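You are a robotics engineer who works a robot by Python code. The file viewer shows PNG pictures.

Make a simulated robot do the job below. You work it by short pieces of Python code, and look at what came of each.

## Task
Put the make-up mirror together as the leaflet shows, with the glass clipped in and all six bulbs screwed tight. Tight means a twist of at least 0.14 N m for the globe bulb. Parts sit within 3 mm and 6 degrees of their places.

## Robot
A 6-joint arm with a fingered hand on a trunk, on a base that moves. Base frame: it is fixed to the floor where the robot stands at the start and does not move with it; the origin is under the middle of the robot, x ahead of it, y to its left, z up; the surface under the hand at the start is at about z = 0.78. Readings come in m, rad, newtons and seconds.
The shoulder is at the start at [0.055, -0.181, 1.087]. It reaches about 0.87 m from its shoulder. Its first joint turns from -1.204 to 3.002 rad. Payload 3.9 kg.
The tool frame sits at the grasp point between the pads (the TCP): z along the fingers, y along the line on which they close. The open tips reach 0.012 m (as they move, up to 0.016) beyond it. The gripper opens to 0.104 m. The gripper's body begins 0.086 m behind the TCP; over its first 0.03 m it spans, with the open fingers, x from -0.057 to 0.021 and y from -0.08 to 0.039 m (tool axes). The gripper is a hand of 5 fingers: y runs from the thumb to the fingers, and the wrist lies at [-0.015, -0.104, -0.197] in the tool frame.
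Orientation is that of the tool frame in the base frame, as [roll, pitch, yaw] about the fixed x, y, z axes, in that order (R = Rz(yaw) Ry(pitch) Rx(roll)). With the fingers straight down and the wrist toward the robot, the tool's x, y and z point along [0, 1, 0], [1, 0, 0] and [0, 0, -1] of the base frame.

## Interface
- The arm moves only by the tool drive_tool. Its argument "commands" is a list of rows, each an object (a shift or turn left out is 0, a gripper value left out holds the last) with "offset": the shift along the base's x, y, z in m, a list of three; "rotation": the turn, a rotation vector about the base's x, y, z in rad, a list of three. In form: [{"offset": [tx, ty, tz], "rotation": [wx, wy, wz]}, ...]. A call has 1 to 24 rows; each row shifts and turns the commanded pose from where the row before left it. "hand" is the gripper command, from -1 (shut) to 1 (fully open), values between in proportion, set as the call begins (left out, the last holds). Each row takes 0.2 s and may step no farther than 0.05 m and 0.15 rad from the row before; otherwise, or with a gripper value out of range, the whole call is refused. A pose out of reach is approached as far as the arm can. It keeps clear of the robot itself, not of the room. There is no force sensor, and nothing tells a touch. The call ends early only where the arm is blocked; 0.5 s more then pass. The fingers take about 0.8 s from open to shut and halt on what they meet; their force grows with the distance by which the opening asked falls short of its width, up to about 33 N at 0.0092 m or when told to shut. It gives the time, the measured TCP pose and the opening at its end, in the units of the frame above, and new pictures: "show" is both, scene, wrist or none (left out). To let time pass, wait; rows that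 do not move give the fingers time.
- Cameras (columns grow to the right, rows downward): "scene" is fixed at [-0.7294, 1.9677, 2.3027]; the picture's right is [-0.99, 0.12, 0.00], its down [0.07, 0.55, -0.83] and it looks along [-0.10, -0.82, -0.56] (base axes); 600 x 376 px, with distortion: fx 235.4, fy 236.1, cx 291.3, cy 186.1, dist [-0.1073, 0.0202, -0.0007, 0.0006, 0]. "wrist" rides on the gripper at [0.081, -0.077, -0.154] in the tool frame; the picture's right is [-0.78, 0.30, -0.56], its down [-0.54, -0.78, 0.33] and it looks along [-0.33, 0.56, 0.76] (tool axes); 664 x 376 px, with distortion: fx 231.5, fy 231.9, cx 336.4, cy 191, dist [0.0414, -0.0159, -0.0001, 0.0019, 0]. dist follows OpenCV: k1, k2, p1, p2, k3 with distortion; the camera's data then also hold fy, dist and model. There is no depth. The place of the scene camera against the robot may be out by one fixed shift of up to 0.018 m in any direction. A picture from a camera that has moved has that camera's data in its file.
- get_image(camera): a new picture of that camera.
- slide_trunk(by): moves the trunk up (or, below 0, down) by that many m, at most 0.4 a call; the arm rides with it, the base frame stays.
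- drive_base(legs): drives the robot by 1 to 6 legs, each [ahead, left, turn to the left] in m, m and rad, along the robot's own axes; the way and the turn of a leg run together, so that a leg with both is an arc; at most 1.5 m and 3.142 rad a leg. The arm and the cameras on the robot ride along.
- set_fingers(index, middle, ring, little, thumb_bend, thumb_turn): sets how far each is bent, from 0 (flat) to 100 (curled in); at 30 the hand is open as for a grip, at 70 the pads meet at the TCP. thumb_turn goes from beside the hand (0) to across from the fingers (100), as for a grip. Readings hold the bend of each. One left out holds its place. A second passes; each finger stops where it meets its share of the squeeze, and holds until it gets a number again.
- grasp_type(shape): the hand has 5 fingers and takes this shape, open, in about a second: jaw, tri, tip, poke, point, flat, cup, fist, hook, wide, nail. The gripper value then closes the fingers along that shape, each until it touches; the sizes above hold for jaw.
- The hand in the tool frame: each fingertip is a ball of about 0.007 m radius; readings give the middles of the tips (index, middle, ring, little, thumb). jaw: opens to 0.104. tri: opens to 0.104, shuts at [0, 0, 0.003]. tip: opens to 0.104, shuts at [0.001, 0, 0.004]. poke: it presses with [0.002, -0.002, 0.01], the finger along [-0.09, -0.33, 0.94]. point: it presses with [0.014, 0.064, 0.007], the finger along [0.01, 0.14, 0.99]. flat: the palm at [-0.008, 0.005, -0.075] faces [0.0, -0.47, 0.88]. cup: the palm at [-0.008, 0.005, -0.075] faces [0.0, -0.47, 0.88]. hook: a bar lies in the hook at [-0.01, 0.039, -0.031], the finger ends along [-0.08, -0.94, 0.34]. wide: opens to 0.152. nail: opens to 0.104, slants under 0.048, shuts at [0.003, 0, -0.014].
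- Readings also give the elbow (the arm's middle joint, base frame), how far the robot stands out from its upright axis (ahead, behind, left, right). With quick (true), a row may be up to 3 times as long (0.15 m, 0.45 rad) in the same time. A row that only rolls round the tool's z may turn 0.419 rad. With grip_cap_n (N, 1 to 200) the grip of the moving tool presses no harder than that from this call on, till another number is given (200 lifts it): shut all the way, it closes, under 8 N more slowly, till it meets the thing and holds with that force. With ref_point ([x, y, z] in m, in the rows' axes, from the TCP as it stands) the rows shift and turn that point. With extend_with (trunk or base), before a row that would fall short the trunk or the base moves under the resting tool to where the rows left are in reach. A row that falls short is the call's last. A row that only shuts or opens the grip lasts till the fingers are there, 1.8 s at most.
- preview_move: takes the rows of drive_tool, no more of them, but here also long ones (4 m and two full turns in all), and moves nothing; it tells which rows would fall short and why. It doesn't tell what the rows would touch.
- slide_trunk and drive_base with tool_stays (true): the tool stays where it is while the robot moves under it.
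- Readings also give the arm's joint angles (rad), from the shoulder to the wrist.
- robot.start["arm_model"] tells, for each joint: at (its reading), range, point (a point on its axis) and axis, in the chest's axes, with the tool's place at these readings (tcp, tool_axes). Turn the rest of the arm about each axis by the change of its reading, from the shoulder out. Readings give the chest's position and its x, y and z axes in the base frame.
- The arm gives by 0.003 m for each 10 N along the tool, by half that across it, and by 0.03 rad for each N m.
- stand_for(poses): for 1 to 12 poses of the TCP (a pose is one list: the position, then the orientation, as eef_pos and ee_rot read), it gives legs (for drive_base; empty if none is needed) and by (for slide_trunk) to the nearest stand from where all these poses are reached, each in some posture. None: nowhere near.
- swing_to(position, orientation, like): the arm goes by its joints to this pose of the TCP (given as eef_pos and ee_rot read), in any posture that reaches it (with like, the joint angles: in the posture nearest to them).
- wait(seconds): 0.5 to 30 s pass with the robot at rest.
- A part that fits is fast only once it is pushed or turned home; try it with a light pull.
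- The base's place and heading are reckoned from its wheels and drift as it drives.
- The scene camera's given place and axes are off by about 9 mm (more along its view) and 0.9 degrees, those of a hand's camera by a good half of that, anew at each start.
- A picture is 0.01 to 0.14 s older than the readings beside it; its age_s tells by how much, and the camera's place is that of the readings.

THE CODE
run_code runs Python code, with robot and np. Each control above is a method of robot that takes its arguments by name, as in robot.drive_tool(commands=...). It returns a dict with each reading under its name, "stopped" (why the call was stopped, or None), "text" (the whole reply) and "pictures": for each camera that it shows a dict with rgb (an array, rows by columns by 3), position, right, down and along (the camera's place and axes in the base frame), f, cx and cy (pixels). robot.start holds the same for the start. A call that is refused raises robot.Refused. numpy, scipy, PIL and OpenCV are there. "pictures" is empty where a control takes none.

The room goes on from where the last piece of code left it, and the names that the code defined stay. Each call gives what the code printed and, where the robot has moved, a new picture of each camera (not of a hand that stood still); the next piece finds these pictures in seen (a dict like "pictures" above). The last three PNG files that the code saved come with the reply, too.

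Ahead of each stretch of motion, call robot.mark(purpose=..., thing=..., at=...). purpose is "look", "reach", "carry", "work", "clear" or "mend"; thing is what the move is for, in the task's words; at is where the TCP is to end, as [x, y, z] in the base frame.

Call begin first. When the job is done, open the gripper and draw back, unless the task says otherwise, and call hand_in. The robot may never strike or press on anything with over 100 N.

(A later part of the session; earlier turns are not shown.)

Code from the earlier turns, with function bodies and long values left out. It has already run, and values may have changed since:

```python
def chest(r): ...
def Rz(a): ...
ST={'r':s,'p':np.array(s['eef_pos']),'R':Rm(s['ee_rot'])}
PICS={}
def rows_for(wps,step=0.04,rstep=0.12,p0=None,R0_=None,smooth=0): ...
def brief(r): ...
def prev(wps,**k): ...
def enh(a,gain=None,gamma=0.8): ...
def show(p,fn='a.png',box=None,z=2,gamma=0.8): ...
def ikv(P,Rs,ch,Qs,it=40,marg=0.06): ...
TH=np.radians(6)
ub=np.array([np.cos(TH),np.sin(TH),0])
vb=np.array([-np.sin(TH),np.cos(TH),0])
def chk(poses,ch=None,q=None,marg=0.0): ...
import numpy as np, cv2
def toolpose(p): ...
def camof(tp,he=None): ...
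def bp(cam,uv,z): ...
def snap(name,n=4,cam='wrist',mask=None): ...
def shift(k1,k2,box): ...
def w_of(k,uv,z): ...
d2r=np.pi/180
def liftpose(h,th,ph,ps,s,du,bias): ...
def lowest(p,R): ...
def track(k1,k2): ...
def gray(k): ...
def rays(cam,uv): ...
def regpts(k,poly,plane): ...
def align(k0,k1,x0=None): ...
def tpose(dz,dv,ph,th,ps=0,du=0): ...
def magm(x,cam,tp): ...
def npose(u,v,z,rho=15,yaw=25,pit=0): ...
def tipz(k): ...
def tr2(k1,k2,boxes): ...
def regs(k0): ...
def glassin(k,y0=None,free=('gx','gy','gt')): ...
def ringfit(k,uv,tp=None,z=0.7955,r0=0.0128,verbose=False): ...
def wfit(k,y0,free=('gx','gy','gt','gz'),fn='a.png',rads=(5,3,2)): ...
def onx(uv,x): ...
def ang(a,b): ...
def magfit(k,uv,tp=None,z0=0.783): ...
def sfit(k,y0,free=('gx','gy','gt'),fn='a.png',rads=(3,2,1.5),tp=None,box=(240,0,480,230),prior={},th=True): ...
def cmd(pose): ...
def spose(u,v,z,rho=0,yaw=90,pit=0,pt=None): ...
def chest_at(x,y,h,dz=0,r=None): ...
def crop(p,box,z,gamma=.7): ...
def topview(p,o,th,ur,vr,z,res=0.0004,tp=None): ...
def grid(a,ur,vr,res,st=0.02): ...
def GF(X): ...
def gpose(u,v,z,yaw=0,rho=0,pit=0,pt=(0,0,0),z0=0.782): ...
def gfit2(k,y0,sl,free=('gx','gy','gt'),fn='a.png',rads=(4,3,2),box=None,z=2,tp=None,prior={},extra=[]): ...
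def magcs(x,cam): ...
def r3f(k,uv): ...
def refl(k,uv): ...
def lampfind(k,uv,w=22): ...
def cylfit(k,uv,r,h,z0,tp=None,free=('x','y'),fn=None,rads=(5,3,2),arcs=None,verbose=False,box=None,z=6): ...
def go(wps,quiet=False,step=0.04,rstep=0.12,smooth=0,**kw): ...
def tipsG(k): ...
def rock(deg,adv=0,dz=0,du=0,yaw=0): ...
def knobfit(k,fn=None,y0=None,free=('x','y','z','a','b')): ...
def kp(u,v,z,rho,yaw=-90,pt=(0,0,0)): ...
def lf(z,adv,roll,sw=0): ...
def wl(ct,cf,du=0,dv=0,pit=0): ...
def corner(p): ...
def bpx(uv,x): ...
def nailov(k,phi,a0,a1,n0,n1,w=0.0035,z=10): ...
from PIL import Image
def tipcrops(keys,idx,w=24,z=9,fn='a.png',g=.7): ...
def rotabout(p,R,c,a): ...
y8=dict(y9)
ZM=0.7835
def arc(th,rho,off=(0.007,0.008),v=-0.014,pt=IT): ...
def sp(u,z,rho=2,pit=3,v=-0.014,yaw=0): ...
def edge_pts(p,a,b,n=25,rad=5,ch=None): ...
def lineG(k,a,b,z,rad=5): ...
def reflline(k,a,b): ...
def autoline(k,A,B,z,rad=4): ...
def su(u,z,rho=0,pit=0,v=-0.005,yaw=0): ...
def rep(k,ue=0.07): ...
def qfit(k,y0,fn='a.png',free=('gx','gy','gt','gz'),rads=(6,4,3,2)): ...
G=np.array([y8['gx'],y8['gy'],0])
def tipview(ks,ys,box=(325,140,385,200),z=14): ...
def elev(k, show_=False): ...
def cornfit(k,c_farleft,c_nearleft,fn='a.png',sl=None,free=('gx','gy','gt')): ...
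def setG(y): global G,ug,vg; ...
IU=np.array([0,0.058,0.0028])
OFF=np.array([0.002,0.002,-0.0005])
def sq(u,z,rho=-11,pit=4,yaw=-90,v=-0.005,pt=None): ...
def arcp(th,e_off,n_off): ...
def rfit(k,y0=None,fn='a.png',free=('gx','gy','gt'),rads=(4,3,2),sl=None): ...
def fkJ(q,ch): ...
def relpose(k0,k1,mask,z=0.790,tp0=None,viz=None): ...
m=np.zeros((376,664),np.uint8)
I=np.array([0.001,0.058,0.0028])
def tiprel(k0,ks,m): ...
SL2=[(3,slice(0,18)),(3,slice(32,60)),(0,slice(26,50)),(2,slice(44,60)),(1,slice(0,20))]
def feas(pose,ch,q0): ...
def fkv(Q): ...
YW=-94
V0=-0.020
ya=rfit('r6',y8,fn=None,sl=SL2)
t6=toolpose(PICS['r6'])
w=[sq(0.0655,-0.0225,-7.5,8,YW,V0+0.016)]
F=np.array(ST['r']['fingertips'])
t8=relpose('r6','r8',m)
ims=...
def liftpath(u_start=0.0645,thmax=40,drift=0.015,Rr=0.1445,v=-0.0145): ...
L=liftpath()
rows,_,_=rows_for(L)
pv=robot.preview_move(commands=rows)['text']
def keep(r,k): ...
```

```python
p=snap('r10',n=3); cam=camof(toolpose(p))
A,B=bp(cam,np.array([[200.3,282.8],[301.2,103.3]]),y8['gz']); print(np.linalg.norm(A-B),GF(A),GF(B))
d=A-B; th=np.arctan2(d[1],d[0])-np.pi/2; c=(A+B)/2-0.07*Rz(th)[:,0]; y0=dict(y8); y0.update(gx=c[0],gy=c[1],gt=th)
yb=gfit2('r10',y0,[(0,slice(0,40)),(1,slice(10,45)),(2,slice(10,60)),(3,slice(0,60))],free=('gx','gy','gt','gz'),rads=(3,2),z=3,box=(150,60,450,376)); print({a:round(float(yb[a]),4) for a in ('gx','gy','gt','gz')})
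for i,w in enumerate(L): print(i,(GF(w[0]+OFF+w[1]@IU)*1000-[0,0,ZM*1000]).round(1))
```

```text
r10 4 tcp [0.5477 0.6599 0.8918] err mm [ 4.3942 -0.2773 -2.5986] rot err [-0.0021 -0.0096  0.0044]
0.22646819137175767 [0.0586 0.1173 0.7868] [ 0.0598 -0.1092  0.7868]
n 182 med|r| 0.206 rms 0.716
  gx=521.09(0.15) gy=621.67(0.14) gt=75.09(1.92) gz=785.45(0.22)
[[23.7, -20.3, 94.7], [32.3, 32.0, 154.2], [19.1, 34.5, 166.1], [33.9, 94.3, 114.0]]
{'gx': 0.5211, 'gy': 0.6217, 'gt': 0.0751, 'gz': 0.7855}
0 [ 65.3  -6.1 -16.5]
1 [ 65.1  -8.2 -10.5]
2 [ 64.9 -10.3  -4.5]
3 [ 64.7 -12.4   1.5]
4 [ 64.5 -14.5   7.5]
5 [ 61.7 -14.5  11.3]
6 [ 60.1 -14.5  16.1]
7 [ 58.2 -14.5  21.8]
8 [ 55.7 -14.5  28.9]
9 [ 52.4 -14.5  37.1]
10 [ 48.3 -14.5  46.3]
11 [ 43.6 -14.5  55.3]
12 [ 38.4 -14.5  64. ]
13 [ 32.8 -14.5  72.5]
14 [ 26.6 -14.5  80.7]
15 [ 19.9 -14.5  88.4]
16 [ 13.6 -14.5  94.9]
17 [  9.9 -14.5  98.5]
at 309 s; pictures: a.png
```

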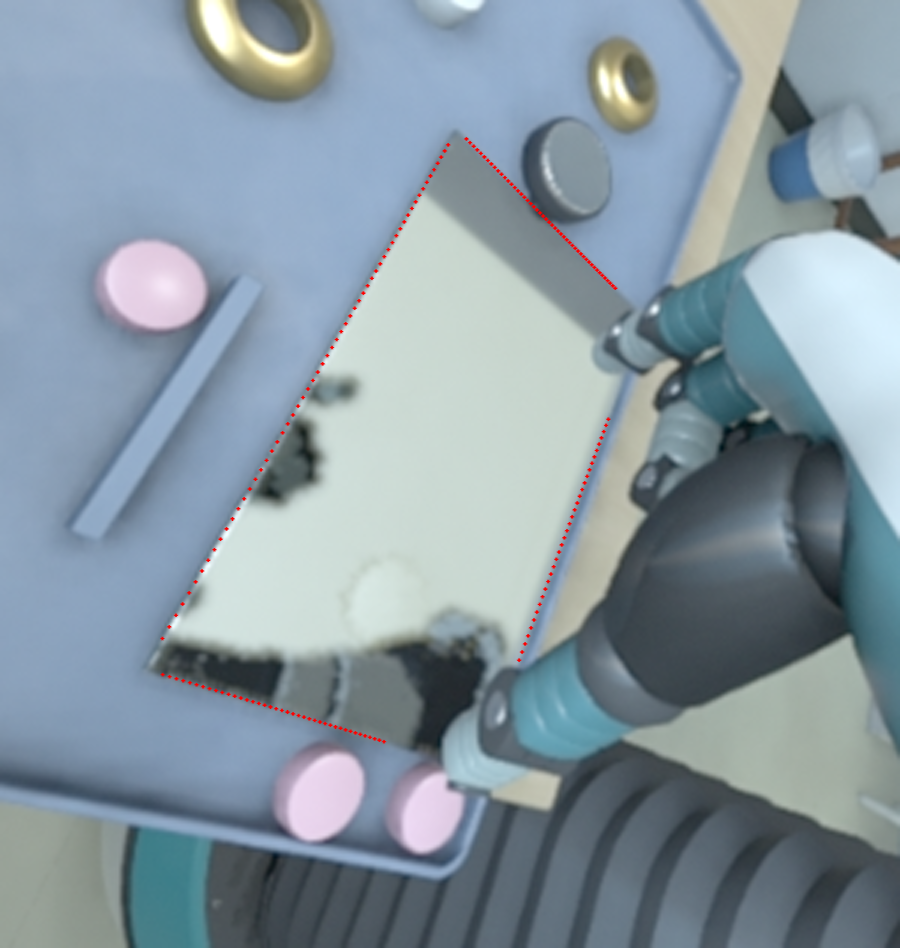

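```python
setG(dict(gx=0.5213,gy=0.6212,gt=0.078))
def reqs(yaw,pmin):
    return [sq(0.07,-0.02,-6,10,yaw,-0.015),sq(0.07,0.005,-2,-10,yaw,-0.015),sq(0.07,0.018,5,pmin,yaw,-0.015),sq(*arcp(18,0,0),8,pmin,yaw,-0.015),sq(*arcp(40,-0.005,0),-8,max(pmin,-25),yaw,-0.015),sq(*arcp(62,-0.015,-.005),-15,-5,-65,-0.015),sq(*arcp(68,-0.02,-.007),-15,0,-30,-0.015),sq(*arcp(70,-0.02,-.007),-15,0,0,-0.015)]
def margin(poses,ch,q=None):
    q=np.array([0.64,-0.1,0,0.9,-0.57,-1.46,1.8]) if q is None else q; ms=[]
    for p,R in poses:
        Q,e=ikv([p],[R],ch,q,it=30,marg=0.0); q=Q[0]
        ms.append(-e[0]*5-0.01 if e[0]>1e-3 else min(q[1]+0.17,(q[3]-0.3)/2,2.007-abs(q[5]),2.86-abs(q[4]),3-abs(q[6]),2.51-q[3]))
    return np.array(ms)
res=[]
corner=np.array([0.458,0.689])
for v in (0.82,0.88,0.94,1.0):
    umax=0.458-np.sqrt(max(0.335**2-(v-0.689)**2,0))
    for u in (umax,umax-0.04):
        for h in (0,-0.25,-0.5,-0.75):
            for dz in (-0.06,-0.02,0.03):
                b=u*ub+v*vb; ch=chest_at(b[0],b[1],TH+h,dz)
                ms=margin(reqs(-95,-38),ch); res.append((ms.min().round(3),round(u,3),v,h,dz,ms.round(2)))
res.sort(key=lambda a:-a[0])
for a in res[:14]: print(a)
print('now',margin(reqs(-95,-38),chest(ST['r'])).round(2), [a for a in res if a[2]==0.82][:3])
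```

```text
(np.float64(-0.122), np.float64(0.333), 1.0, -0.5, -0.02, array([-0.06, -0.1 , -0.1 , -0.12, -0.08,  0.08,  0.25,  0.37]))
(np.float64(-0.14), np.float64(0.333), 1.0, -0.5, -0.06, array([-0.08, -0.12, -0.12, -0.14, -0.09,  0.04,  0.13,  0.3 ]))
(np.float64(-0.183), np.float64(0.293), 1.0, -0.25, -0.02, array([ 0.15,  0.1 ,  0.05,  0.06, -0.04,  0.06,  0.24, -0.18]))
(np.float64(-0.226), np.float64(0.333), 1.0, -0.25, 0.03, array([ 0.17,  0.13,  0.07,  0.08,  0.06,  0.23,  0.28, -0.23]))
(np.float64(-0.291), np.float64(0.293), 1.0, -0.25, -0.06, array([ 0.14,  0.1 ,  0.07,  0.06, -0.19, -0.13, -0.04, -0.29]))
(np.float64(-0.385), np.float64(0.196), 0.94, 0, -0.06, array([ 0.22,  0.2 , -0.38,  0.08, -0.32, -0.23, -0.02, -0.31]))
(np.float64(-0.416), np.float64(0.293), 1.0, -0.5, -0.06, array([-0.1 , -0.13, -0.42, -0.14, -0.1 ,  0.01,  0.09,  0.19]))
(np.float64(-0.487), np.float64(0.236), 0.94, -0.25, -0.06, array([-0.03, -0.03, -0.49, -0.05, -0.13, -0.  ,  0.07,  0.24]))
(np.float64(-0.504), np.float64(0.333), 1.0, -0.75, -0.06, array([-0.22, -0.31, -0.5 , -0.32, -0.29, -0.06,  0.05,  0.01]))
(np.float64(-0.529), np.float64(0.333), 1.0, -0.25, -0.06, array([ 0.17,  0.12,  0.08,  0.07, -0.27, -0.15, -0.36, -0.53]))
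(np.float64(-0.53), np.float64(0.333), 1.0, -0.25, -0.02, array([ 0.17,  0.12,  0.09,  0.07, -0.12,  0.06, -0.23, -0.53]))
(np.float64(-0.563), np.float64(0.333), 1.0, 0, 0.03, array([ 0.39,  0.34,  0.19,  0.13, -0.2 ,  0.22, -0.48, -0.56]))
(np.float64(-0.566), np.float64(0.236), 0.94, 0, -0.02, array([ 0.22,  0.2 ,  0.04,  0.1 , -0.29, -0.05, -0.06, -0.57]))
(np.float64(-0.598), np.float64(0.236), 0.94, 0, -0.06, array([ 0.23,  0.15,  0.06, -0.02, -0.45, -0.29, -0.25, -0.6 ]))
now [ 0.01 -0.46 -1.89 -1.68  0.05  0.01  0.17  0.29] [(np.float64(-1.249), np.float64(0.15), 0.82, 0, -0.06, array([-0.04, -0.02, -1.25, -0.96, -0.27, -0.04,  0.03,  0.09])), (np.float64(-1.501), np.float64(0.15), 0.82, 0, -0.02, array([-0.03, -0.01, -1.5 , -1.25, -0.1 , -0.03,  0.14,  0.22])), (np.float64(-1.728), np.float64(0.11), 0.82, 0, -0.06, array([-0.02,  0.  , -1.73, -1.52, -0.06, -0.01,  0.07,  0.09]))]
at 309 s; pictures: none, as the robot has not moved
```

```python
res=[]
for v in (0.97,1.0,1.03,1.06):
    umax=0.458-np.sqrt(max(0.34**2-(v-0.689)**2,0))
    for u in (0.26,0.29,0.32,0.35):
        if u>umax+0.003: continue
        for h in (-0.15,-0.25,-0.35,-0.45):
            for dz in (-0.03,0,0.03):
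                b=u*ub+v*vb; ch=chest_at(b[0],b[1],TH+h,dz)
                ms=margin(reqs(-97,-38),ch); res.append((float(ms.min().round(3)),round(u,3),v,h,dz,ms.round(2).tolist()))
res.sort(key=lambda a:-a[0])
for a in res[:14]: print(a)
print(ST['r']['text'])
```

```text
(0.022, 0.35, 1.06, -0.45, -0.03, [0.13, 0.07, 0.03, 0.02, 0.07, 0.11, 0.36, 0.46])
(-0.028, 0.35, 1.03, -0.45, -0.03, [0.06, 0.01, -0.01, -0.03, 0.05, 0.08, 0.28, 0.37])
(-0.03, 0.32, 1.03, -0.35, -0.03, [0.13, 0.08, 0.05, 0.04, 0.01, 0.07, 0.28, -0.03])
(-0.033, 0.32, 1.0, -0.35, -0.03, [0.06, 0.02, 0.01, -0.01, -0.03, 0.05, 0.22, -0.02])
(-0.115, 0.35, 1.03, -0.45, 0, [0.07, 0.02, -0.11, -0.02, 0.05, 0.18, 0.35, 0.43])
(-0.13, 0.32, 1.06, -0.35, -0.03, [0.2, 0.14, -0.13, 0.09, 0.04, 0.1, 0.35, -0.03])
(-0.133, 0.35, 1.06, -0.35, 0, [0.23, 0.17, 0.04, 0.11, 0.07, 0.2, 0.36, -0.13])
(-0.145, 0.32, 1.0, -0.45, -0.03, [-0.03, -0.06, -0.14, -0.09, -0.04, 0.11, 0.25, 0.35])
(-0.15, 0.35, 1.03, -0.35, 0, [0.16, 0.1, 0.07, 0.06, 0.04, 0.16, 0.28, -0.15])
(-0.191, 0.32, 1.0, -0.35, 0, [0.07, 0.03, -0.19, -0.0, 0.05, 0.15, 0.29, 0.34])
(-0.209, 0.29, 1.0, -0.25, -0.03, [0.14, 0.1, 0.02, 0.07, -0.1, 0.03, 0.22, -0.21])
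(-0.226, 0.35, 1.03, -0.35, 0.03, [0.16, 0.11, -0.23, 0.06, 0.11, 0.26, 0.36, 0.44])
(-0.258, 0.29, 1.03, -0.25, -0.03, [0.21, 0.16, -0.17, 0.12, -0.05, 0.06, 0.29, -0.26])
(-0.293, 0.32, 1.0, -0.25, 0.03, [0.16, 0.12, -0.29, 0.08, 0.06, 0.22, 0.3, -0.04])
time: 309.3
eef_pos: [0.5452, 0.6602, 0.8937]
ee_rot: [-2.979, 0.257, 0.014]
finger_gap: 0.0989
shape: tip
bend: [30.0, 93.0, 95.0, 96.0, 33.0, 97.0]
fingertips: [[0.0007, 0.0579, 0.0025], [-0.0089, -0.0037, -0.0471], [-0.0247, -0.0068, -0.0549], [-0.0357, -0.0081, -0.0611], [-0.0009, -0.0588, 0.0019]]
joint angles: [0.634, -0.145, 0.0, 1.052, -0.593, -1.981, 1.559]
elbow: [0.2755, 0.7262, 1.0702]
joints allow a turn about the tool's z of: [0.0, -3.491]
trunk travel left (down, up): [-0.419, 0.038]
robot x, y, heading: [0.0336, 0.8291, 0.121]
stands out: [0.578, 0.309, 0.287, 0.296]
chest position: [0.0057, 0.8268, 1.3167]
chest axes: [[0.9927, 0.1205, -0.0058], [-0.1205, 0.9927, 0.0017], [0.0059, -0.0009, 1.0]]
at 309 s; pictures: none, as the robot has not moved
```

```python
def leg_to(x,y,h,r=None):
    r=r or ST['r']; bx,by,bh=r['robot x, y, heading']; d=(Rz(-bh)@np.array([x-bx,y-by,0]))[:2]; ps=h-bh
    if abs(ps)<1e-4: return [float(d[0]),float(d[1]),0.0]
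    V=np.array([[np.sin(ps),-(1-np.cos(ps))],[1-np.cos(ps),np.sin(ps)]])/ps; a=np.linalg.solve(V,d); return [float(a[0]),float(a[1]),float(ps)]
b=0.36*ub+1.055*vb; hh=TH-0.40
print(b,margin(reqs(-97,-37),chest_at(b[0],b[1],hh,0)).round(2),leg_to(b[0],b[1],hh))
hovp=sq(0.08,0.05,-9,6,-97,-0.015)
robot.mark(purpose='mend',thing='glass: new stand to tip it up with the thumb pinning the tray',at=hovp[0].tolist())
go([hovp])
r=robot.drive_base(legs=[leg_to(b[0],b[1],hh)],tool_stays=True); ST['r']=r; print(r['text'].split('time:')[0],r['robot x, y, heading'],r['stopped']); brief(r); print((np.array(r['eef_pos'])-ST['p'])*1000)
p=snap('t1'); show(p,z=2,gamma=.6)
```

```text
[0.2478 1.0869 0.    ] [0.18 0.12 0.07 0.06 0.09 0.19 0.35 0.45] [0.19229118935264145, 0.27740900847387523, -0.4162802448803402]
t 310.6 pos [0.6018, 0.6681, 0.846] rot [-2.979, -0.105, -0.044] gap 0.0989 q [0.576, -0.162, 0.0, 0.984, -0.632, -1.59, 1.85] stopped None
  err mm [0.3 0.8 0.2] rad [ 0.005 -0.001  0.001]
 [0.2422, 1.09, -0.293] None
t 317.8 pos [0.5981, 0.6704, 0.8452] rot [-2.985, -0.102, -0.037] gap 0.0989 q [0.215, 0.0, 0.0, 1.557, -0.449, -1.539, 1.304] stopped None
[-3.3996  3.0736 -0.5739]
t1 5 tcp [0.6008 0.6696 0.8453] err mm [-0.7067  2.3054 -0.4583] rot err [ 0.0024 -0.0025  0.0043]
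at 318 s; pictures: scene, wrist, a.png
```

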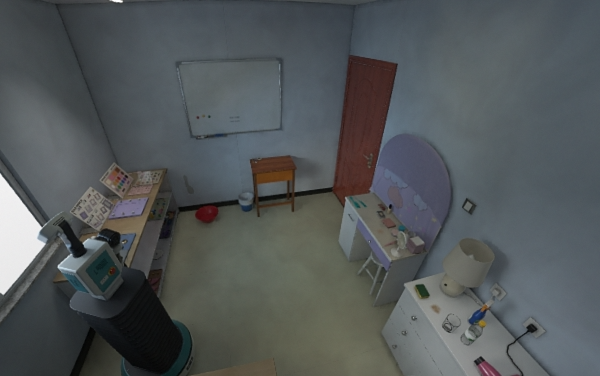

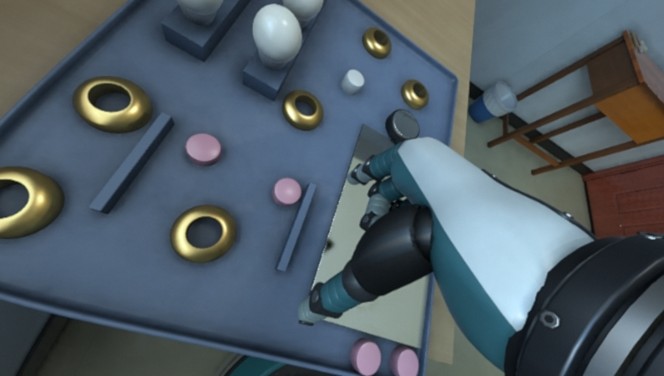

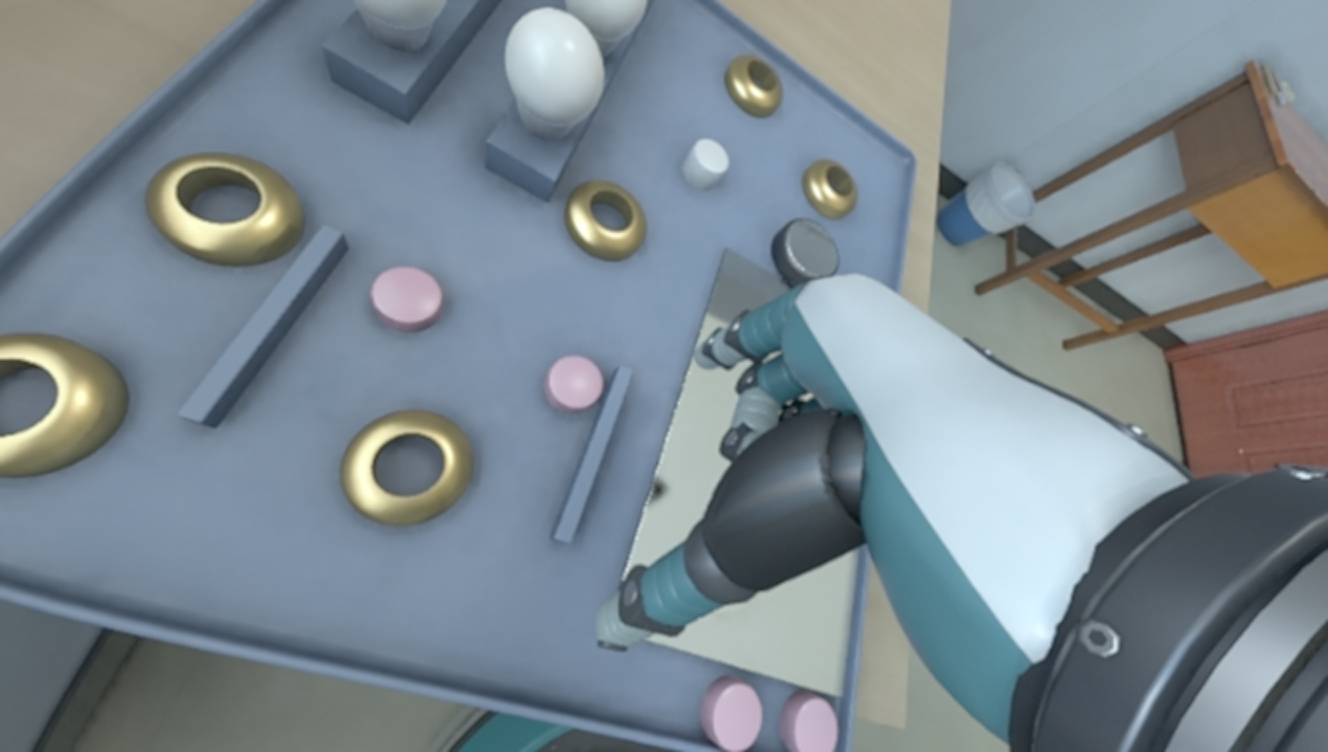

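```python
cam=camof(toolpose(PICS['t1']))
A,B=bp(cam,np.array([[362.7,123.8],[420.7,347.8]]),y8['gz']); print(np.linalg.norm(A-B),np.hypot(.14,.2296),GF(A),GF(B))
d=A-B; th=np.arctan2(d[1],d[0])+np.arctan2(.2296,.14); c=(A+B)/2; y0=dict(y8); y0.update(gx=c[0],gy=c[1],gt=th)
SL3=[(3,slice(0,54)),(0,slice(12,60)),(2,slice(42,60)),(1,slice(0,22))]
ya=rfit('t1',y0,free=('gx','gy','gt','gz'),sl=SL3); setG(ya)
print('ridge',GF(bp(cam,np.array([[633,368],[618,367],[555,540],[571,541]])/2,0.7935)))
```

```text
0.2671205565296479 0.2689166413593625 [ 0.0688 -0.1164  0.7868] [-0.0718  0.1107  0.7868]
n 140 med|r| 0.117 rms 0.582
  gx=519.89(0.17) gy=617.88(0.07) gt=77.50(1.58) gz=786.44(0.22)
[[79.9, -11.3, 47.3], [70.4, 43.2, 104.7], [54.2, 46.9, 111.2], [89.8, 103.5, 66.2]]
{'gx': 0.5199, 'gy': 0.6179, 'gt': 0.0775, 'gz': 0.7864}
ridge [[ 0.1019 -0.0047  0.7935]
 [ 0.1096 -0.0016  0.7935]
 [ 0.1079  0.0873  0.7935]
 [ 0.1008  0.0855  0.7935]]
at 318 s; pictures: a.png
```

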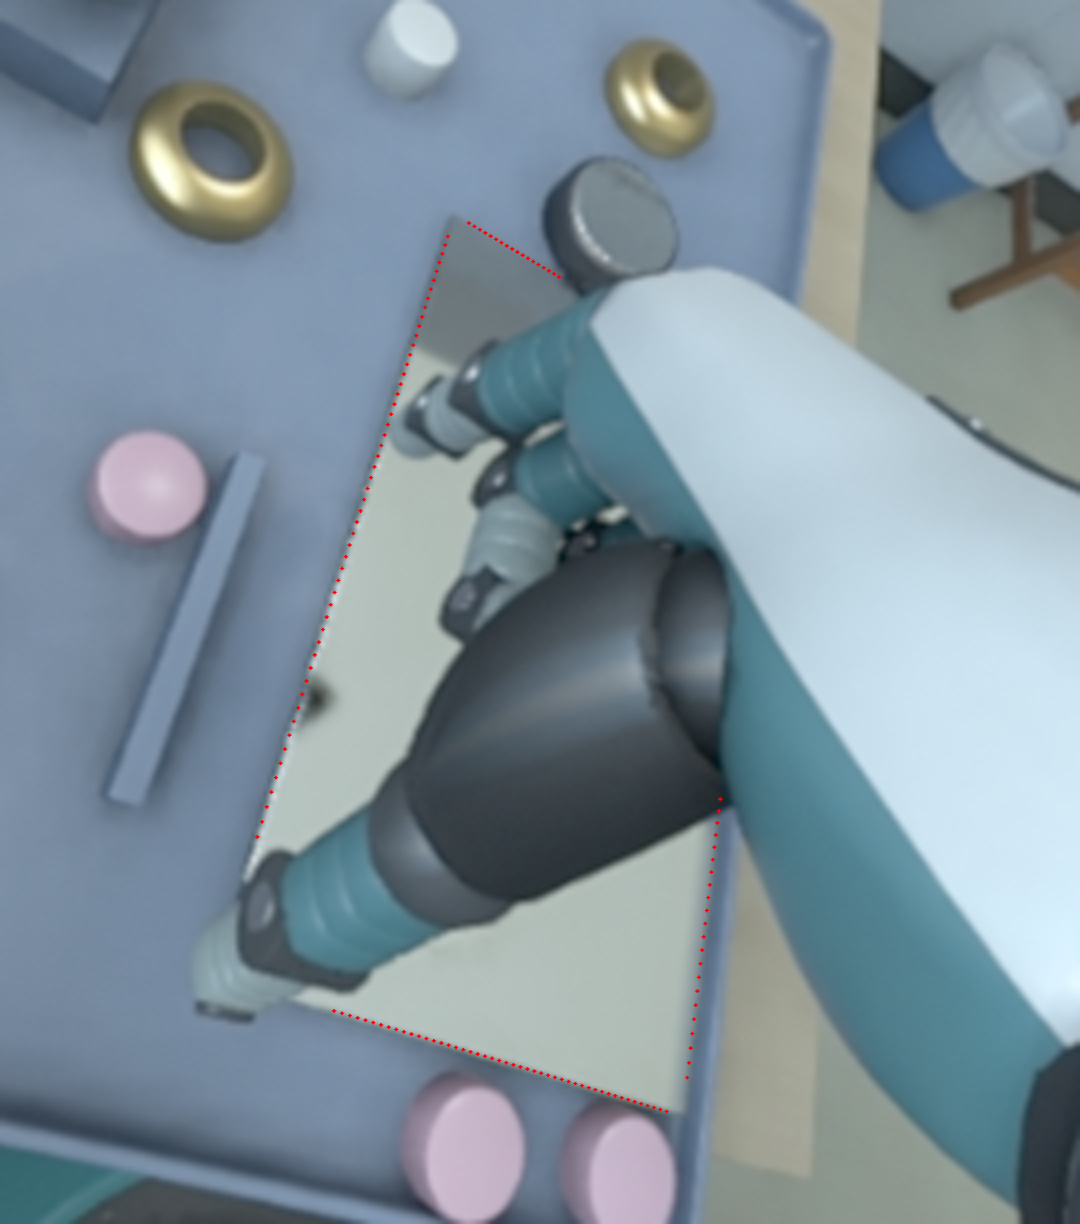

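```python
OFF=np.array([-0.0007,0.0023,-0.0005]); YW=-99; V0=-0.010
pre=[sq(0.080,0.016,-9,8,YW,V0),sq(0.079,0.0062,-9,8,YW,V0)+(0.005,),sq(0.073,0.0058,-9,8,YW,V0)+(0.004,)]
robot.mark(purpose='work',thing='glass: tip it up on its near edge',at=sq(0.066,0.0085,9.6,-10,YW,V0)[0].tolist())
go(pre)
p=snap('t2',n=2); ya=rfit('t2',y8,fn=None,sl=SL3); print(ST['r']['fingertips'][0])
go([sq(0.070,-0.008,-9,8,YW,V0),sq(0.067,-0.0215,-9,8,YW,V0),sq(0.067,-0.022,-8.5,8,YW,V0+0.008)+(0.004,)],step=0.007)
p=snap('t3',n=2); yb=rfit('t3',ya,sl=SL3); F=np.array(ST['r']['fingertips']); t6=toolpose(PICS['t2']); t7=relpose('t2','t3',m)
print(F[0]*1000,GF(t7[0]+t7[1]@F[0])*1000,'thumb',GF(t7[0]+t7[1]@F[4])*1000,'t2:',GF(t6[0]+t6[1]@I)*1000)
```

```text
t 319.3 pos [0.594, 0.6707, 0.8017] rot [-2.986, -0.137, -0.069] gap 0.1023 q [0.169, 0.002, 0.0, 1.459, -0.456, -1.395, 1.412] stopped None
  err mm [-3.   2.6  0.2] rad [-0.001  0.003  0.01 ]
t2 3 tcp [0.5962 0.6694 0.8007] err mm [-0.8104  1.3144 -0.7796] rot err [-0.0002 -0.002   0.0081]
n 122 med|r| 0.129 rms 0.743
  gx=519.52(0.14) gy=617.59(0.06) gt=79.37(1.68)
[[75.3, -10.0, 3.0], [64.7, 44.2, 59.3], [48.4, 48.5, 65.2], [87.4, 103.5, 21.1]]
{'gx': 0.5195, 'gy': 0.6176, 'gt': 0.0794}
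[0.0016, 0.0568, 0.0024]
t 321.4 pos [0.5927, 0.6749, 0.7928] rot [-3.067, -0.158, -0.047] gap 0.1039 q [0.14, -0.033, 0.0, 1.421, -0.569, -1.3, 1.454] stopped None
  err mm [ 2.2 -0.8 19.6] rad [-0.074 -0.014  0.022]
t3 3 tcp [0.5959 0.6744 0.7918] err mm [ 5.381  -1.2277 18.5302] rot err [-0.0729 -0.016   0.02  ]
n 122 med|r| 0.143 rms 0.834
  gx=520.04(0.13) gy=617.37(0.06) gt=79.46(1.51)
[[75.4, -11.9, -0.6], [64.0, 53.1, 50.2], [47.5, 57.7, 55.6], [86.4, 109.3, 7.3]]
{'gx': 0.52, 'gy': 0.6174, 'gt': 0.0795}
n 88 med res 0.46 corr mm [-0.82  0.36 -0.26] [-0.0014  0.0006  0.0021]
[ 2.4 63.1  1.2] [ 74.8636 -11.8351 786.0766] thumb [ 85.3398 109.415  793.8   ] t2: [ 74.2701 -11.1822 789.1695]
at 321 s; pictures: scene, wrist, a.png
```

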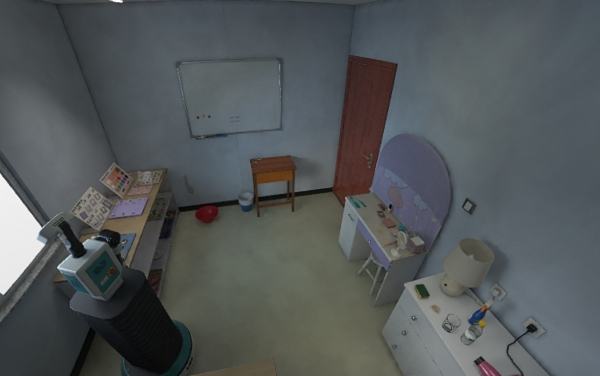

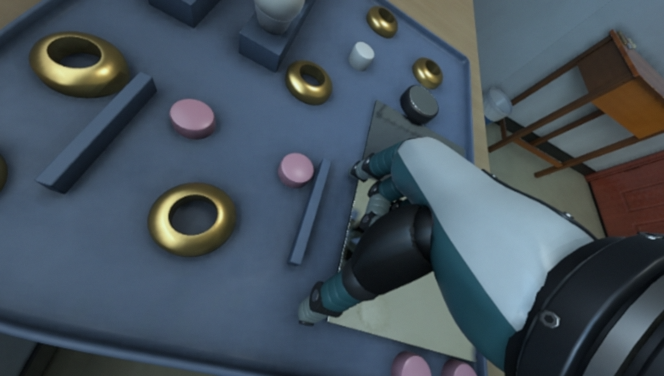

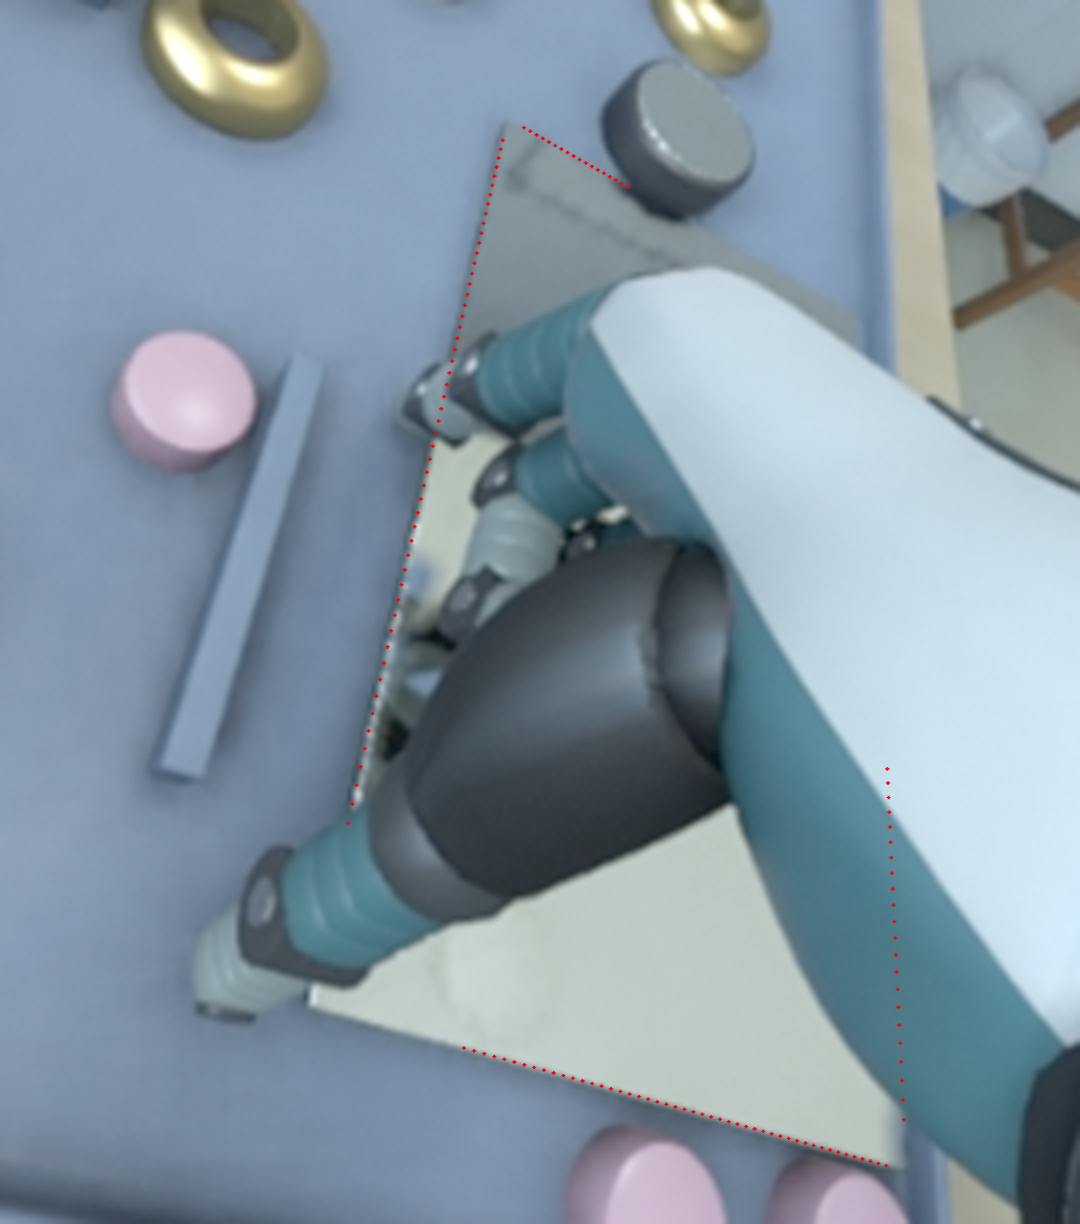

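```python
w=[]
for f in np.linspace(0,1,8)[1:]:
    w.append(sq(0.067-0.002*f,-0.022+0.0305*f,-8.5+18.1*f,8-16*f**1.5,YW,V0+0.008-0.009*min(1,f/0.7))+(0.05,0.15))
r=go(w,show='wrist'); p=keep(r,'t4'); print(r['fingertips'][0],r['fingertips'][4]); tipsG('t4'); show(p,z=2,gamma=.6)
```

```text
t 323.3 pos [0.5901, 0.6707, 0.7993] rot [3.01, 0.128, -0.067] gap 0.0999 q [0.284, -0.108, 0.0, 1.147, -0.901, -1.435, 1.456] stopped None
  err mm [ 0.2  3.5 13.6] rad [ 0.035 -0.014  0.008]
[-0.0022, 0.0543, 0.0034] [0.0023, -0.0632, -0.0002]
t4 [[67.7, -6.6, 17.7], [75.6, 57.1, 60.7], [61.5, 63.3, 69.9], [87.6, 108.7, 5.4]]
at 323 s; pictures: scene, wrist, a.png
```

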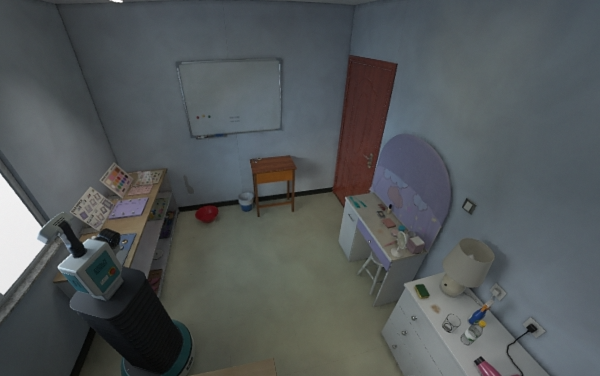

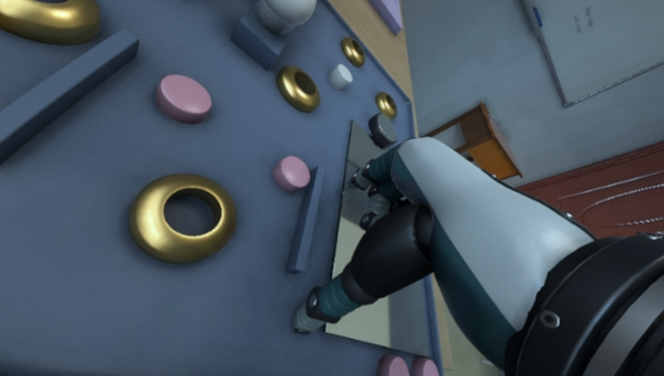

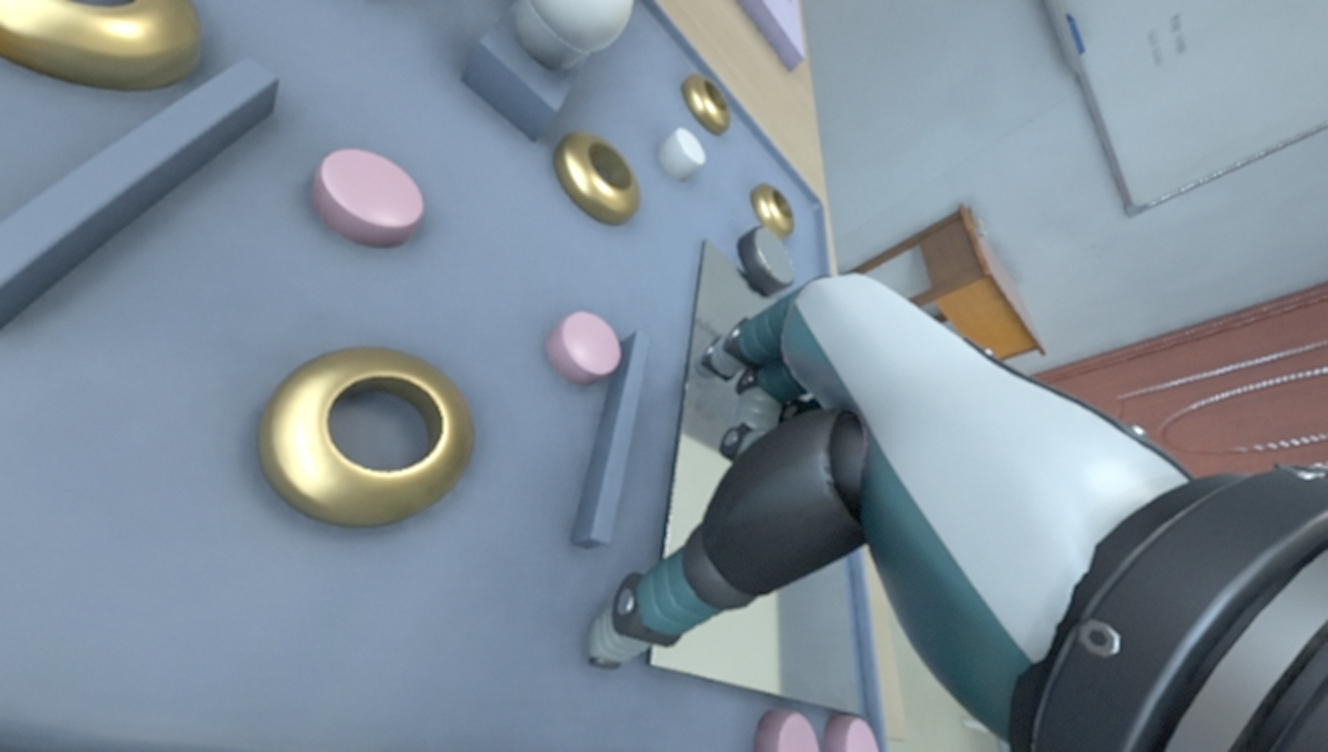

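```python
ysave=dict(y8)
for k,gx in (('p6',0.5725),('p7',0.5715),('p8',0.571),('p9',0.567)):
    y0=dict(y8); y0.update(gx=gx,gy=0.617,gt=0.034)
    y=gfit2(k,y0,[(0,slice(0,40)),(3,slice(36,60)),(2,slice(2,26))],free=('gx','gy','gt'),rads=(8,5,3,2),fn='a.png' if k=='p9' else None,z=2); print(k,round(y['gx'],4),round(y['gy'],4),round(y['gt'],3))
yb=rfit('t4',y8,fn=None,sl=SL3)
```

```text
n 63 med|r| 0.091 rms 0.254
  gx=572.31(0.15) gy=618.04(0.06) gt=30.87(1.74)
[[84.8, -13.6, 3.4], [163.3, -26.9, 11.6], [155.4, -50.0, 14.8], [-15.4, 54.8, 19.4]]
p6 0.5723 0.618 0.031
n 61 med|r| 0.075 rms 0.164
  gx=571.07(0.18) gy=617.14(0.08) gt=29.37(2.17)
[[74.6, -13.9, 4.5], [150.6, -26.3, 12.5], [142.8, -49.4, 15.8], [-28.4, 54.8, 20.2]]
p7 0.5711 0.6171 0.029
n 67 med|r| 0.075 rms 0.148
  gx=570.90(0.16) gy=616.32(0.06) gt=30.69(1.82)
[[76.4, -14.2, 4.3], [147.9, -25.7, 12.1], [140.0, -48.8, 15.2], [-31.0, 55.6, 17.1]]
p8 0.5709 0.6163 0.031
n 60 med|r| 0.053 rms 0.117
  gx=563.15(0.18) gy=615.62(0.07) gt=37.98(2.13)
[[70.4, -13.5, 11.9], [145.4, -26.0, 20.6], [137.3, -49.0, 23.9], [-32.7, 57.0, 29.8]]
p9 0.5632 0.6156 0.038
n 135 med|r| 0.146 rms 0.95
  gx=517.54(0.12) gy=619.02(0.06) gt=77.84(1.48)
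[[70.0, -7.9, 14.4], [77.8, 55.7, 57.4], [63.8, 61.9, 66.6], [89.9, 107.4, 2.1]]
{'gx': 0.5175, 'gy': 0.619, 'gt': 0.0778}
at 323 s; pictures: a.png
```

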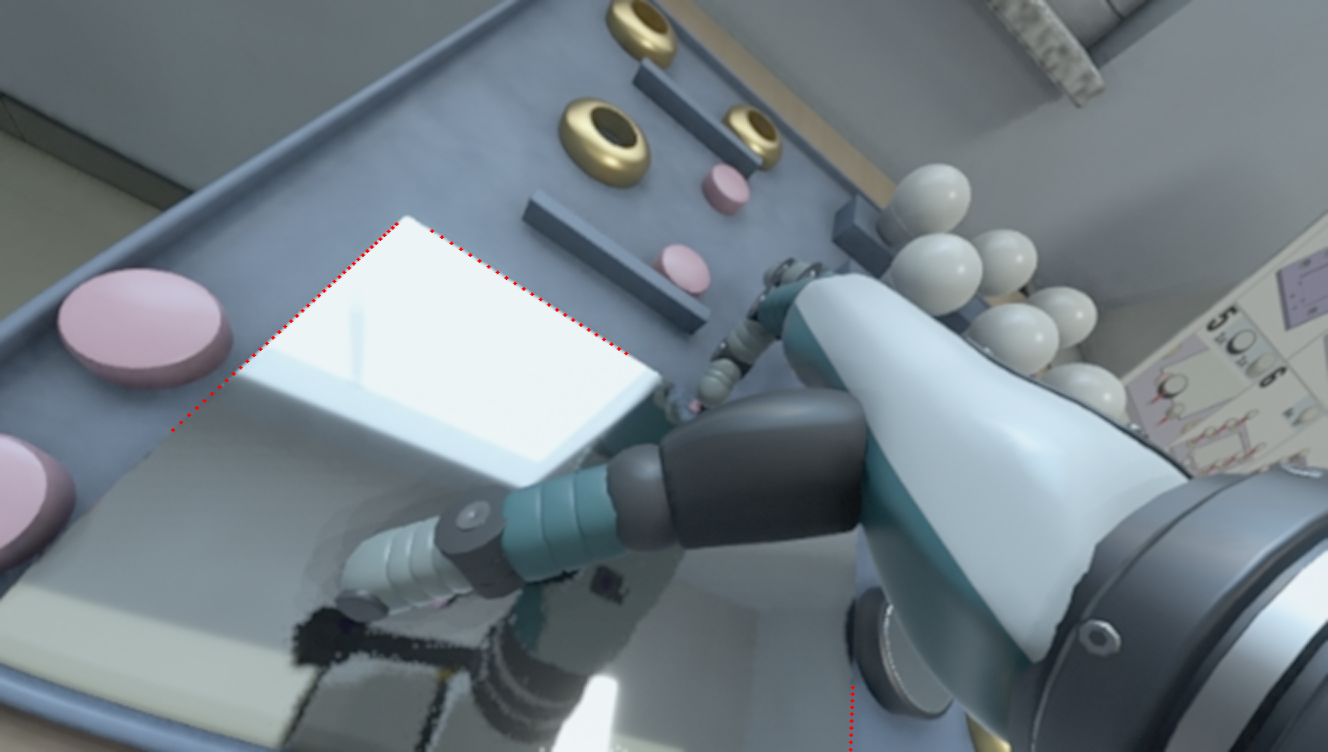

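```python
setG(yb)
for yaw in (-135,-120,45,-45):
    vv=-0.1 if yaw!=-45 else 0.1
    print(yaw); chk([gpose(0.056,vv,0.05,(yaw-99)/2),gpose(0.056,vv,0.0,yaw),gpose(0.056,vv,0.03,yaw)])
p=PICS['t1']; ur=(-0.12,0.26); vr=(-0.26,0.2); res=0.0004
a=topview(p,G+[0.002,-0.001,0],y8['gt'],ur,vr,0.787,res); Image.fromarray(grid(a,ur,vr,res)).save('a.png')
```

```text
-135
[0.581 0.524 0.832] [ 0.5   0.21  0.    0.97 -0.46 -1.48  1.61] OK
[0.581 0.524 0.782] [ 0.77  0.18  0.    0.34 -0.5  -1.34  2.02] OK
[0.581 0.524 0.812] [ 0.68  0.19  0.    0.61 -0.47 -1.5   1.93] OK
-120
[0.581 0.524 0.832] [ 0.45  0.22  0.    1.05 -0.44 -1.43  1.5 ] OK
[0.581 0.524 0.782] [ 0.57  0.19  0.    0.68 -0.5  -1.33  1.76] OK
[0.581 0.524 0.812] [ 0.54  0.2   0.    0.84 -0.47 -1.44  1.69] OK
45
[0.581 0.524 0.832] [ 0.17  0.53  0.    1.41  0.52 -0.96  0.02] OK
[0.581 0.524 0.782] [ 0.62  0.54  0.    0.7   1.08 -1.42 -1.69] FAIL 0.031
[0.581 0.524 0.812] [ 0.93  0.53  0.    0.3   0.98 -1.38 -1.88] FAIL 0.010
-45
[0.566 0.723 0.832] [ 0.   -0.15  0.    1.7  -0.64 -1.28  0.91] OK
[0.566 0.723 0.782] [-0.08 -0.03  0.    1.67 -0.31 -1.    0.5 ] OK
[0.566 0.723 0.812] [-0.08 -0.03  0.    1.77 -0.3  -1.1   0.46] OK
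at 323 s; pictures: a.png
```

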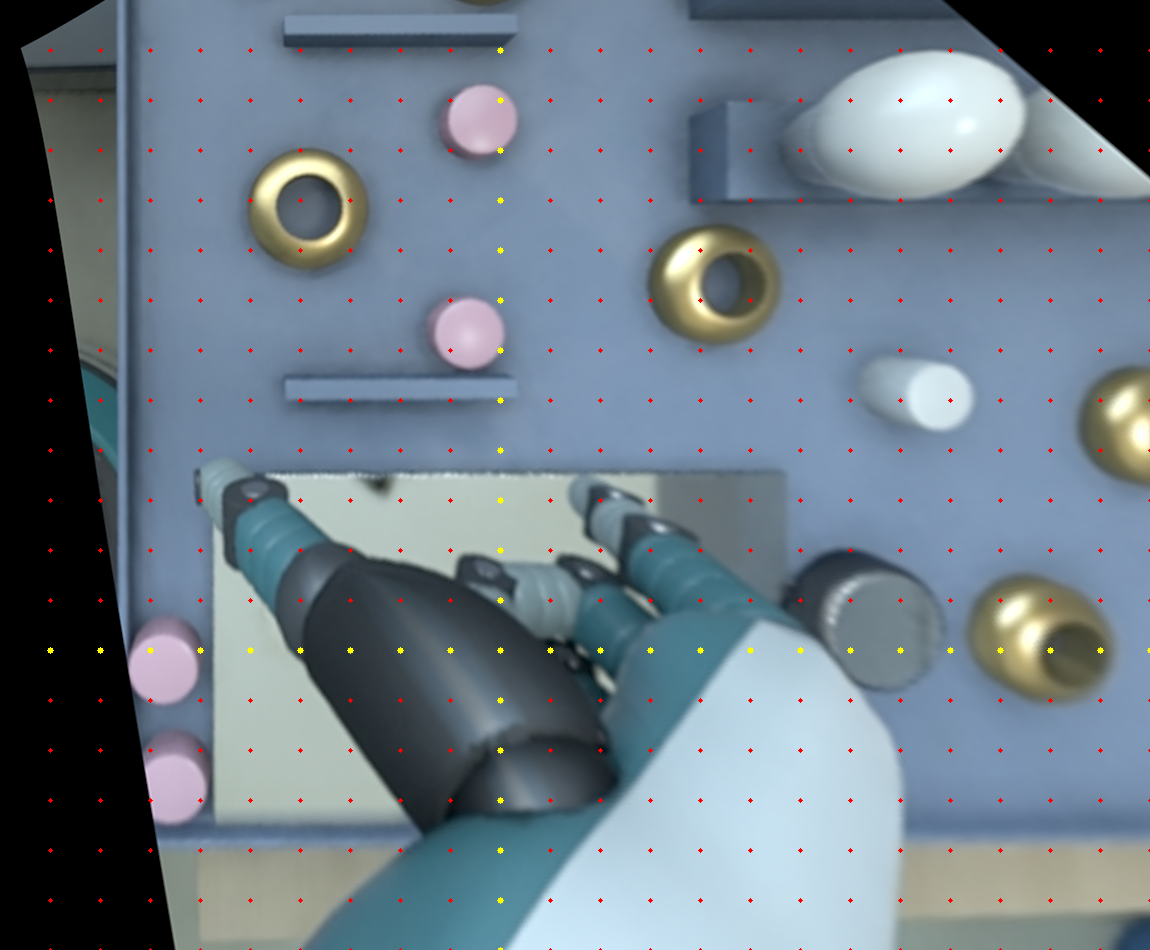

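```python
robot.mark(purpose='mend',thing='glass: tip it up on its near edge',at=sq(0.066,0.0085,9.6,-10,YW,V0)[0].tolist())
V0=-0.010
pre=[sq(0.076,0.020,-2,0,YW,V0),sq(0.080,0.014,-9,8,YW,V0),sq(0.080,0.0062,-9,8,YW,V0)+(0.005,),sq(0.0735,0.0058,-9,8,YW,V0)+(0.004,)]
go(pre,step=0.01)
p=snap('t5',n=2); ya=rfit('t5',y8,fn=None,sl=SL3); print(ST['r']['fingertips'][0])
du=(GF([ya['gx'],ya['gy'],0])[0]); print('du',du)
go([sq(0.070+du,-0.008,-9,8,YW,V0),sq(0.066+du,-0.0215,-9,8,YW,V0),sq(0.0655+du,-0.022,-8.5,8,YW,V0+0.008)+(0.004,)],step=0.007)
p=snap('t6',n=2); yb=rfit('t6',ya,sl=SL3,fn=None); print(ST['r']['fingertips'][0])
def sf(f,du=du):
    return sq(0.0655+du-0.001*f,-0.022+0.0305*f,-8.5+18.1*f,8-16*f**1.5,YW,V0+0.008-0.0135*min(1,f/0.7))+(0.05,0.15)
go([sf(0.15),sf(0.3),sf(0.45)])
p=snap('t7',n=2); yc=rfit('t7',ya,sl=SL3,fn=None); print(ST['r']['fingertips'][0],ST['r']['fingertips'][4])
Image.fromarray(np.hstack([crop(PICS[k],(280,70,500,376),4,gamma=1.2) for k in ('t6','t7')])).save('a.png')
```

```text
t 325.6 pos [0.5901, 0.6713, 0.8034] rot [-2.982, -0.142, -0.07] gap 0.0987 q [0.161, 0.002, 0.0, 1.478, -0.449, -1.403, 1.407] stopped None
  err mm [-5.   2.   1.9] rad [ 0.002 -0.003  0.01 ]
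t5 3 tcp [0.5932 0.6708 0.8012] err mm [-1.9598  1.5577 -0.343 ] rot err [ 0.0038 -0.0049  0.007 ]
n 122 med|r| 0.326 rms 0.709
  gx=517.46(0.13) gy=619.05(0.15) gt=86.71(1.93)
[[74.3, -11.1, 2.0], [63.9, 43.6, 59.7], [47.6, 48.1, 65.5], [88.3, 103.7, 22.0]]
{'gx': 0.5175, 'gy': 0.619, 'gt': 0.0867}
[0.0015, 0.0576, 0.0035]
du -7.297370430899023e-05
t 327.9 pos [0.5884, 0.678, 0.7919] rot [-3.065, -0.166, -0.045] gap 0.099 q [0.126, -0.031, 0.0, 1.44, -0.564, -1.297, 1.456] stopped None
  err mm [ 1.8  1.3 18.7] rad [-0.072 -0.022  0.023]
t6 3 tcp [0.593  0.6764 0.7912] err mm [ 6.4118 -0.2851 17.9809] rot err [-0.0702 -0.0247  0.0211]
n 122 med|r| 0.158 rms 0.812
  gx=517.15(0.16) gy=617.37(0.06) gt=79.44(1.80)
[[74.1, -11.4, -0.6], [63.7, 54.9, 49.5], [47.2, 59.5, 54.7], [87.4, 112.1, 7.2]]
{'gx': 0.5171, 'gy': 0.6174, 'gt': 0.0794}
[0.0011, 0.0647, 0.0002]
t 329.0 pos [0.5912, 0.669, 0.7904] rot [3.131, -0.071, -0.048] gap 0.1011 q [0.176, -0.059, 0.0, 1.337, -0.703, -1.325, 1.468] stopped None
  err mm [ 2.9  0.1 11.5] rad [-0.018 -0.015  0.03 ]
t7 3 tcp [0.5932 0.6668 0.7913] err mm [ 4.9203 -2.1659 12.4386] rot err [-0.019  -0.0192  0.029 ]
n 120 med|r| 0.181 rms 0.934
  gx=513.76(0.16) gy=616.01(0.06) gt=77.83(1.64)
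[[75.7, -11.5, 2.6], [71.3, 50.2, 50.8], [55.5, 55.4, 57.3], [91.1, 107.7, 4.2]]
{'gx': 0.5138, 'gy': 0.616, 'gt': 0.0778}
[-0.0004, 0.0564, 0.0025] [-0.0001, -0.0638, -0.0004]
at 329 s; pictures: scene, wrist, a.png
```

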